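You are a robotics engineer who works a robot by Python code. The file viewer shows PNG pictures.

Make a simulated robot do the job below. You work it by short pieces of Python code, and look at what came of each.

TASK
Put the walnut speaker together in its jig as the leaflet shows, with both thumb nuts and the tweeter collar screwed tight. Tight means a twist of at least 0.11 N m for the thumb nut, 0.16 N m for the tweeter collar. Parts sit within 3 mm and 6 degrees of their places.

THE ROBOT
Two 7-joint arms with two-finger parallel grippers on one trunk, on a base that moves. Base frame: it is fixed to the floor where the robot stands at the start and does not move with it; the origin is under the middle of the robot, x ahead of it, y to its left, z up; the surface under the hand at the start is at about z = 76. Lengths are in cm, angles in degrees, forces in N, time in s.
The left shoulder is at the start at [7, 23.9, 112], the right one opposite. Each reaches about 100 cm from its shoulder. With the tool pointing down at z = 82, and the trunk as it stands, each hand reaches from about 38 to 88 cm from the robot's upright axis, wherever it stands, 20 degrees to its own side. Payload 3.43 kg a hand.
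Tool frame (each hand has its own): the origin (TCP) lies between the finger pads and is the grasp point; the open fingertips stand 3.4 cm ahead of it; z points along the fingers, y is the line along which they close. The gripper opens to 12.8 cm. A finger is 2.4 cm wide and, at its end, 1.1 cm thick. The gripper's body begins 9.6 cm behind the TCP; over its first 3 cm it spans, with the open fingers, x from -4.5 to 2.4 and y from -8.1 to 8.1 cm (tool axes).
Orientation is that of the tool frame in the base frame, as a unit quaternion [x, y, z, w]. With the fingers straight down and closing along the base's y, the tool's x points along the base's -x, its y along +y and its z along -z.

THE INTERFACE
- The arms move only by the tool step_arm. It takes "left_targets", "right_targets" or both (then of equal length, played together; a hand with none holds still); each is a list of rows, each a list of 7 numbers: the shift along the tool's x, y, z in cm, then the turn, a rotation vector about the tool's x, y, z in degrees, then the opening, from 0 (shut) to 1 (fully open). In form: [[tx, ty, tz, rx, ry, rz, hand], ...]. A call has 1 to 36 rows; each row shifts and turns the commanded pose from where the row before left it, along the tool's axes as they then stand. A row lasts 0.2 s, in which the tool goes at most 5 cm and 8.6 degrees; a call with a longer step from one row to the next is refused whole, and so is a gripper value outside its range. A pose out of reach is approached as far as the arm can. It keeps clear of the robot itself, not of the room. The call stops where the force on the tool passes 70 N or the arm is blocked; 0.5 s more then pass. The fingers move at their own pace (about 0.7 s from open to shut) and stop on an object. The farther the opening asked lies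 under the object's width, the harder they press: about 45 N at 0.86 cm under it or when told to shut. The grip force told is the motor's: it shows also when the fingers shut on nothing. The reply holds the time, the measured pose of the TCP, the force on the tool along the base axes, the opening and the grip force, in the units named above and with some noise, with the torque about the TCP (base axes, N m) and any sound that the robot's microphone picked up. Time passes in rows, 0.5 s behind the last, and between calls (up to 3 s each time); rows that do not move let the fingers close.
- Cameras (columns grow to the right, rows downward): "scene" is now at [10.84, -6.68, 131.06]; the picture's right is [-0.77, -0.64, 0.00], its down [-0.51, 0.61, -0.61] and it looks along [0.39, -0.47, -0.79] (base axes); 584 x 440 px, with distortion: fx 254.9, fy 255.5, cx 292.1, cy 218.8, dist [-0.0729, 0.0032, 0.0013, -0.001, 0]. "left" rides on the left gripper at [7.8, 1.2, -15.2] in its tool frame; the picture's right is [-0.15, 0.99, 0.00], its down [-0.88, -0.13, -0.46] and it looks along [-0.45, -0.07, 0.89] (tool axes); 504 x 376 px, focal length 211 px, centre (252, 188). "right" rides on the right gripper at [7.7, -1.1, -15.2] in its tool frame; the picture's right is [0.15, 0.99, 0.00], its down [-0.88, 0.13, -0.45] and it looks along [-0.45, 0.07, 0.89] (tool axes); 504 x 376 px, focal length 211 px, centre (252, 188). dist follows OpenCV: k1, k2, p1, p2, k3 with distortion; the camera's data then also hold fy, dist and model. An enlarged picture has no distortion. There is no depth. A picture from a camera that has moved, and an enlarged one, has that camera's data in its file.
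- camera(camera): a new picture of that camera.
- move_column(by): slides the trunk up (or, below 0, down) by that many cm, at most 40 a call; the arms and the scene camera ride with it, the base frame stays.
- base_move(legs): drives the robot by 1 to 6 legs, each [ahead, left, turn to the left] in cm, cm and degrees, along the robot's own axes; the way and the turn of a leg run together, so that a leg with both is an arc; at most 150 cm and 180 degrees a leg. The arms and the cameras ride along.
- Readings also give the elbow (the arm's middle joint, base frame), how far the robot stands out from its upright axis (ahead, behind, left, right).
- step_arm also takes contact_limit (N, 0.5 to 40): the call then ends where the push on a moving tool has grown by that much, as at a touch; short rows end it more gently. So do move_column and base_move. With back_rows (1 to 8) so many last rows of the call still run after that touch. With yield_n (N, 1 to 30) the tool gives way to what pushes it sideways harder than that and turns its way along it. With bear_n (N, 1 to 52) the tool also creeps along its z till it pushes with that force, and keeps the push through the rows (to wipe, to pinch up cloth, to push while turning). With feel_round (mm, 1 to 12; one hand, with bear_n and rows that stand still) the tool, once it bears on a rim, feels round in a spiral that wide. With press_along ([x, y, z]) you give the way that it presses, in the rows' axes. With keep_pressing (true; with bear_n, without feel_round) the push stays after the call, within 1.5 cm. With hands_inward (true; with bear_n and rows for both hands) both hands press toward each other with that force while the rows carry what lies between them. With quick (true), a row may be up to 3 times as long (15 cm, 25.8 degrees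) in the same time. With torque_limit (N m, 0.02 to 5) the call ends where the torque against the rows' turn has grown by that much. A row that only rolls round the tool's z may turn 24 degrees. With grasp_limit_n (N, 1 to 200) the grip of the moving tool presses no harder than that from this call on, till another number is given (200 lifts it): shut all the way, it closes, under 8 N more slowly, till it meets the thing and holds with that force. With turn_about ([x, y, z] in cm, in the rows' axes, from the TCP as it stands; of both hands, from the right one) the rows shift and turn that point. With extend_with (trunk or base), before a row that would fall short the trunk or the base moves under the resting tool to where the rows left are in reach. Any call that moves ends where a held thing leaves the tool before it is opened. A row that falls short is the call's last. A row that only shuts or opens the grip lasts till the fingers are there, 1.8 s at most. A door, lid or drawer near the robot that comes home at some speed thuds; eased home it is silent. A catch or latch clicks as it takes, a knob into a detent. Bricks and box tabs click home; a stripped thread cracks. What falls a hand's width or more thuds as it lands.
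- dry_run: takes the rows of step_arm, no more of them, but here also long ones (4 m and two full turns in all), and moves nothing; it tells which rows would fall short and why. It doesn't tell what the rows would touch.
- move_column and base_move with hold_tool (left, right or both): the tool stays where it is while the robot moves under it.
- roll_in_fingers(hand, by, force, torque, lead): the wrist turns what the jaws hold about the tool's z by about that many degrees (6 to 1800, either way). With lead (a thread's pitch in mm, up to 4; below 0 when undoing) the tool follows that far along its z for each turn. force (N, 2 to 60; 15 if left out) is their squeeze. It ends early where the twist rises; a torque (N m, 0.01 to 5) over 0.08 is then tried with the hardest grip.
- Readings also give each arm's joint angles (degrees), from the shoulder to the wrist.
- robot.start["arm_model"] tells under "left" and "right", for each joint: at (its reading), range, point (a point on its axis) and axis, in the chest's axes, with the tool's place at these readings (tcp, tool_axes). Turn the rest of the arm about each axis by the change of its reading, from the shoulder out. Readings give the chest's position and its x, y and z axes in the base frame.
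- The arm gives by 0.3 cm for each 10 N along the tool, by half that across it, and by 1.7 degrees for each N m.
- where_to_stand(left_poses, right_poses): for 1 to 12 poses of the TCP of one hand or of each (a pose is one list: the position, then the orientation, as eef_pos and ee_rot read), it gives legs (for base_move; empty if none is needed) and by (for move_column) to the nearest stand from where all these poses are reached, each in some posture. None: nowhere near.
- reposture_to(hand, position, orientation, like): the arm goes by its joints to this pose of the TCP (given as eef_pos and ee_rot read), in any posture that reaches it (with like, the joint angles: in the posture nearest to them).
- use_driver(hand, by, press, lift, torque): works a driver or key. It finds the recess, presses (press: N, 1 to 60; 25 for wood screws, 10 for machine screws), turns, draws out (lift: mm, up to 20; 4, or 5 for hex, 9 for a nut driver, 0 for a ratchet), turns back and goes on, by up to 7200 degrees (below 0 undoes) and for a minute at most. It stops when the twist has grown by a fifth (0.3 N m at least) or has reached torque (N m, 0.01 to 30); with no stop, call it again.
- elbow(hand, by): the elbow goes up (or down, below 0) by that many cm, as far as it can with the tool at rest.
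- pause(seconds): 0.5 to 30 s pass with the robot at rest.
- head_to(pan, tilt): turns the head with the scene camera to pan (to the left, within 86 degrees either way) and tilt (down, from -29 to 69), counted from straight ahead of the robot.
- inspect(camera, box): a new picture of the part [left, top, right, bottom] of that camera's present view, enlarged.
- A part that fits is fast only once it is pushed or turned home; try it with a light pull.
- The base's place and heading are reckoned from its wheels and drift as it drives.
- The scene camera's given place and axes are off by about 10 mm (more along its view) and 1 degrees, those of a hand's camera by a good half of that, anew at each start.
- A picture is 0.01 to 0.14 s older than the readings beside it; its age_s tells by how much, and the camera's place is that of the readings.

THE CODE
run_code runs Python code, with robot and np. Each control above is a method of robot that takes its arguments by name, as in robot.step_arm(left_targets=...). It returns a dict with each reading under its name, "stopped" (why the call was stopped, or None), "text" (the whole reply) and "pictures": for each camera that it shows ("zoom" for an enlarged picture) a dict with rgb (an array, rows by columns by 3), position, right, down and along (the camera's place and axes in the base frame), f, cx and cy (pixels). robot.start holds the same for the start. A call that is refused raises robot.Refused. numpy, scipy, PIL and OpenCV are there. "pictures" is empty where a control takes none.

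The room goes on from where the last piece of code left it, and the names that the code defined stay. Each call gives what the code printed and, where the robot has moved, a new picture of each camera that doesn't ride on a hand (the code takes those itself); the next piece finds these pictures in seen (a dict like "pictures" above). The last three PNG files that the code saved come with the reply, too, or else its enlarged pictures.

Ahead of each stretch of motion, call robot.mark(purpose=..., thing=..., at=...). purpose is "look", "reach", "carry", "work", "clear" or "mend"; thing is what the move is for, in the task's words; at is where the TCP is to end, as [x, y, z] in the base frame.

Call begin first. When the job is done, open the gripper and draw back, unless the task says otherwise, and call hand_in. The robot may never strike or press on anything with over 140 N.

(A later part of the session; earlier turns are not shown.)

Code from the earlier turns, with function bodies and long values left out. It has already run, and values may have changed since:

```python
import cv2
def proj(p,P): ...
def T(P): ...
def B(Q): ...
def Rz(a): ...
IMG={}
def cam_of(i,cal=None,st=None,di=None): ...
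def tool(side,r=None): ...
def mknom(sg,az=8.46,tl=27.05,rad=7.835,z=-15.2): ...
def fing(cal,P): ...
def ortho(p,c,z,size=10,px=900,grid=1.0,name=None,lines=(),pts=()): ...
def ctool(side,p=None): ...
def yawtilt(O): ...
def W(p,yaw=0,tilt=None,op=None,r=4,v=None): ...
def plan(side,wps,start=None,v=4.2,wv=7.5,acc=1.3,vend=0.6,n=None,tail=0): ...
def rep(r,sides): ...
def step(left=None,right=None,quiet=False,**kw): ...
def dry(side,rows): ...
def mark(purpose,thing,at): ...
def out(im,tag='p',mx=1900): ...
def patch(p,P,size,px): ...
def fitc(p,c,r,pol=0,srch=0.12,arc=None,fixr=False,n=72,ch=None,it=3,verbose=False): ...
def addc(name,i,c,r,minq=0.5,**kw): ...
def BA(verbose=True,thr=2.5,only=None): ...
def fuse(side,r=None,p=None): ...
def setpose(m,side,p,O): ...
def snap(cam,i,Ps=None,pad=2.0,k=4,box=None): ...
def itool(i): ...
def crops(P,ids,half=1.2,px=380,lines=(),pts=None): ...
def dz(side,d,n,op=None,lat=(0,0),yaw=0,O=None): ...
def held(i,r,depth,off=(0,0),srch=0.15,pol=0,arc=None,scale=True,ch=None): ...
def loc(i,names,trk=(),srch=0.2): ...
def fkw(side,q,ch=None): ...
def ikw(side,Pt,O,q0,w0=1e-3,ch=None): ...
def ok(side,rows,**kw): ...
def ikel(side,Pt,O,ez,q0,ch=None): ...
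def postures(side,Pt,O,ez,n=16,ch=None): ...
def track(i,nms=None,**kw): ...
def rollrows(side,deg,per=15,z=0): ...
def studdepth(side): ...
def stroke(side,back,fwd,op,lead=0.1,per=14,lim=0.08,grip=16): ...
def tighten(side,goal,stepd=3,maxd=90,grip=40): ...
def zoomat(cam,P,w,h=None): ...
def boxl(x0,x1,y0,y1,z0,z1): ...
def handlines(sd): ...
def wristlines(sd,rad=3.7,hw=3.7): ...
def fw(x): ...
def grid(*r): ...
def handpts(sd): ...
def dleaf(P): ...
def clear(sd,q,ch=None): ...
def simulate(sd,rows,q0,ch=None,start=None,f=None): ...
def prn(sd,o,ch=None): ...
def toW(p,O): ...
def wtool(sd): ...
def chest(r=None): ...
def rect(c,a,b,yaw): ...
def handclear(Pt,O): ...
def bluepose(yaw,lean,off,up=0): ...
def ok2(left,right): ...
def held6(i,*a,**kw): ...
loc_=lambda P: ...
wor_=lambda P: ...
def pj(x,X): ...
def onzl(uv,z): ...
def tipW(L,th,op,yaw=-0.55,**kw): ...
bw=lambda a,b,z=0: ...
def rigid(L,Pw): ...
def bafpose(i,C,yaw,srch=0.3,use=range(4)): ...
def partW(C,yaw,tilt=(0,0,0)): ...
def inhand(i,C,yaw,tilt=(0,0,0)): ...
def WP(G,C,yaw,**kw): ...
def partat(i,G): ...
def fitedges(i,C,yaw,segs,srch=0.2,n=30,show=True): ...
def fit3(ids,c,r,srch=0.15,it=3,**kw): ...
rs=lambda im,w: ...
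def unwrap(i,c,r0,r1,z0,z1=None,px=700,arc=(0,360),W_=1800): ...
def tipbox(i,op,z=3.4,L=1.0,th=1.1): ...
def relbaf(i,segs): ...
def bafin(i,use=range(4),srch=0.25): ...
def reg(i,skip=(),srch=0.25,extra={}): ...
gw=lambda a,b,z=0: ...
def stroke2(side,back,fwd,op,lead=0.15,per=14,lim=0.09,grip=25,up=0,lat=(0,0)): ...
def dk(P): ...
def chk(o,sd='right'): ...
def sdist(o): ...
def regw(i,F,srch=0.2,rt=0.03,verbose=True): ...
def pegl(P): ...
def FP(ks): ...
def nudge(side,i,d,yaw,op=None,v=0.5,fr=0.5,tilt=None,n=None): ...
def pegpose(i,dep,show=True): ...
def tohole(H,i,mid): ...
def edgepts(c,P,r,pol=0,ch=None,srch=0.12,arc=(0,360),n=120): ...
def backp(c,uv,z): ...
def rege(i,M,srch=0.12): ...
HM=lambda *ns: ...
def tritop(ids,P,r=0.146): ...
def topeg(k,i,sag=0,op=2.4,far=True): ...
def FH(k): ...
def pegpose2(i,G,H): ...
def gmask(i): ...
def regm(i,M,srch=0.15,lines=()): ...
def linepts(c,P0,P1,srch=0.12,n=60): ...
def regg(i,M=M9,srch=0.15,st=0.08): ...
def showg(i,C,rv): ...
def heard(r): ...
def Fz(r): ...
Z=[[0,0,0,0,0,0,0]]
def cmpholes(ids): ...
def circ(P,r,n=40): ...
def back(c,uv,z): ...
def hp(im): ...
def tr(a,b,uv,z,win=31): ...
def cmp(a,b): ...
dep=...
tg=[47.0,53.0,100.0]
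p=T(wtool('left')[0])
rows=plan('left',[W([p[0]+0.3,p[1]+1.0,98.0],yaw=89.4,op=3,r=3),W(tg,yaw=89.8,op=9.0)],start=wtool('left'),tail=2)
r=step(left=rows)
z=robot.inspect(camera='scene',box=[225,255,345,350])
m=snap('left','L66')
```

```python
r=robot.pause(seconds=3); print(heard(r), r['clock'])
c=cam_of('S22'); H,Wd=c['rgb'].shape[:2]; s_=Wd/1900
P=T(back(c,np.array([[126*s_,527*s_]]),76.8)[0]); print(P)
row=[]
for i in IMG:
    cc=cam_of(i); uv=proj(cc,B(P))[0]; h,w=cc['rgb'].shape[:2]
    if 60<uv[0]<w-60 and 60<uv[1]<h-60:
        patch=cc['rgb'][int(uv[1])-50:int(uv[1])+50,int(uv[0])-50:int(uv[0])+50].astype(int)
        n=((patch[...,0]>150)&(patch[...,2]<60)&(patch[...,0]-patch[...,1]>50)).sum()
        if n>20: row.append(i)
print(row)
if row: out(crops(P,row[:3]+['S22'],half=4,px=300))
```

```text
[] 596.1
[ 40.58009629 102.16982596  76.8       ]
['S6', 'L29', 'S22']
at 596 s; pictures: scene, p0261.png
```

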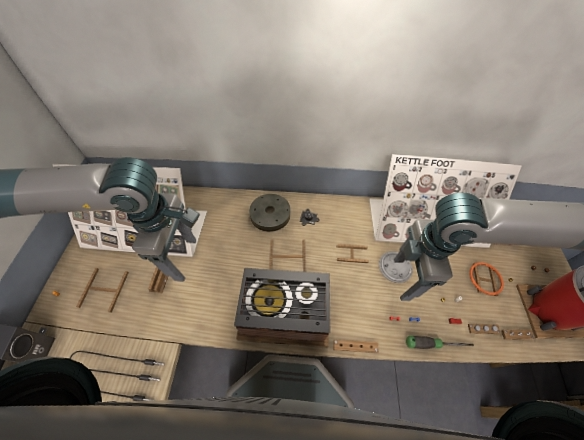

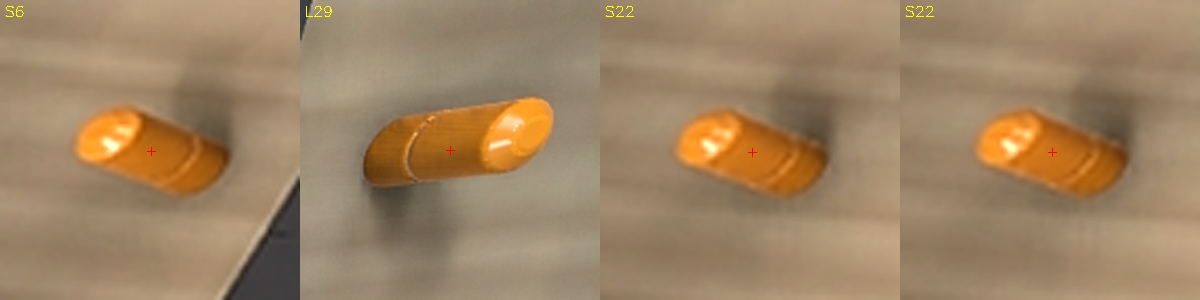

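Request:
hand_in()

```text
Handed in.
```

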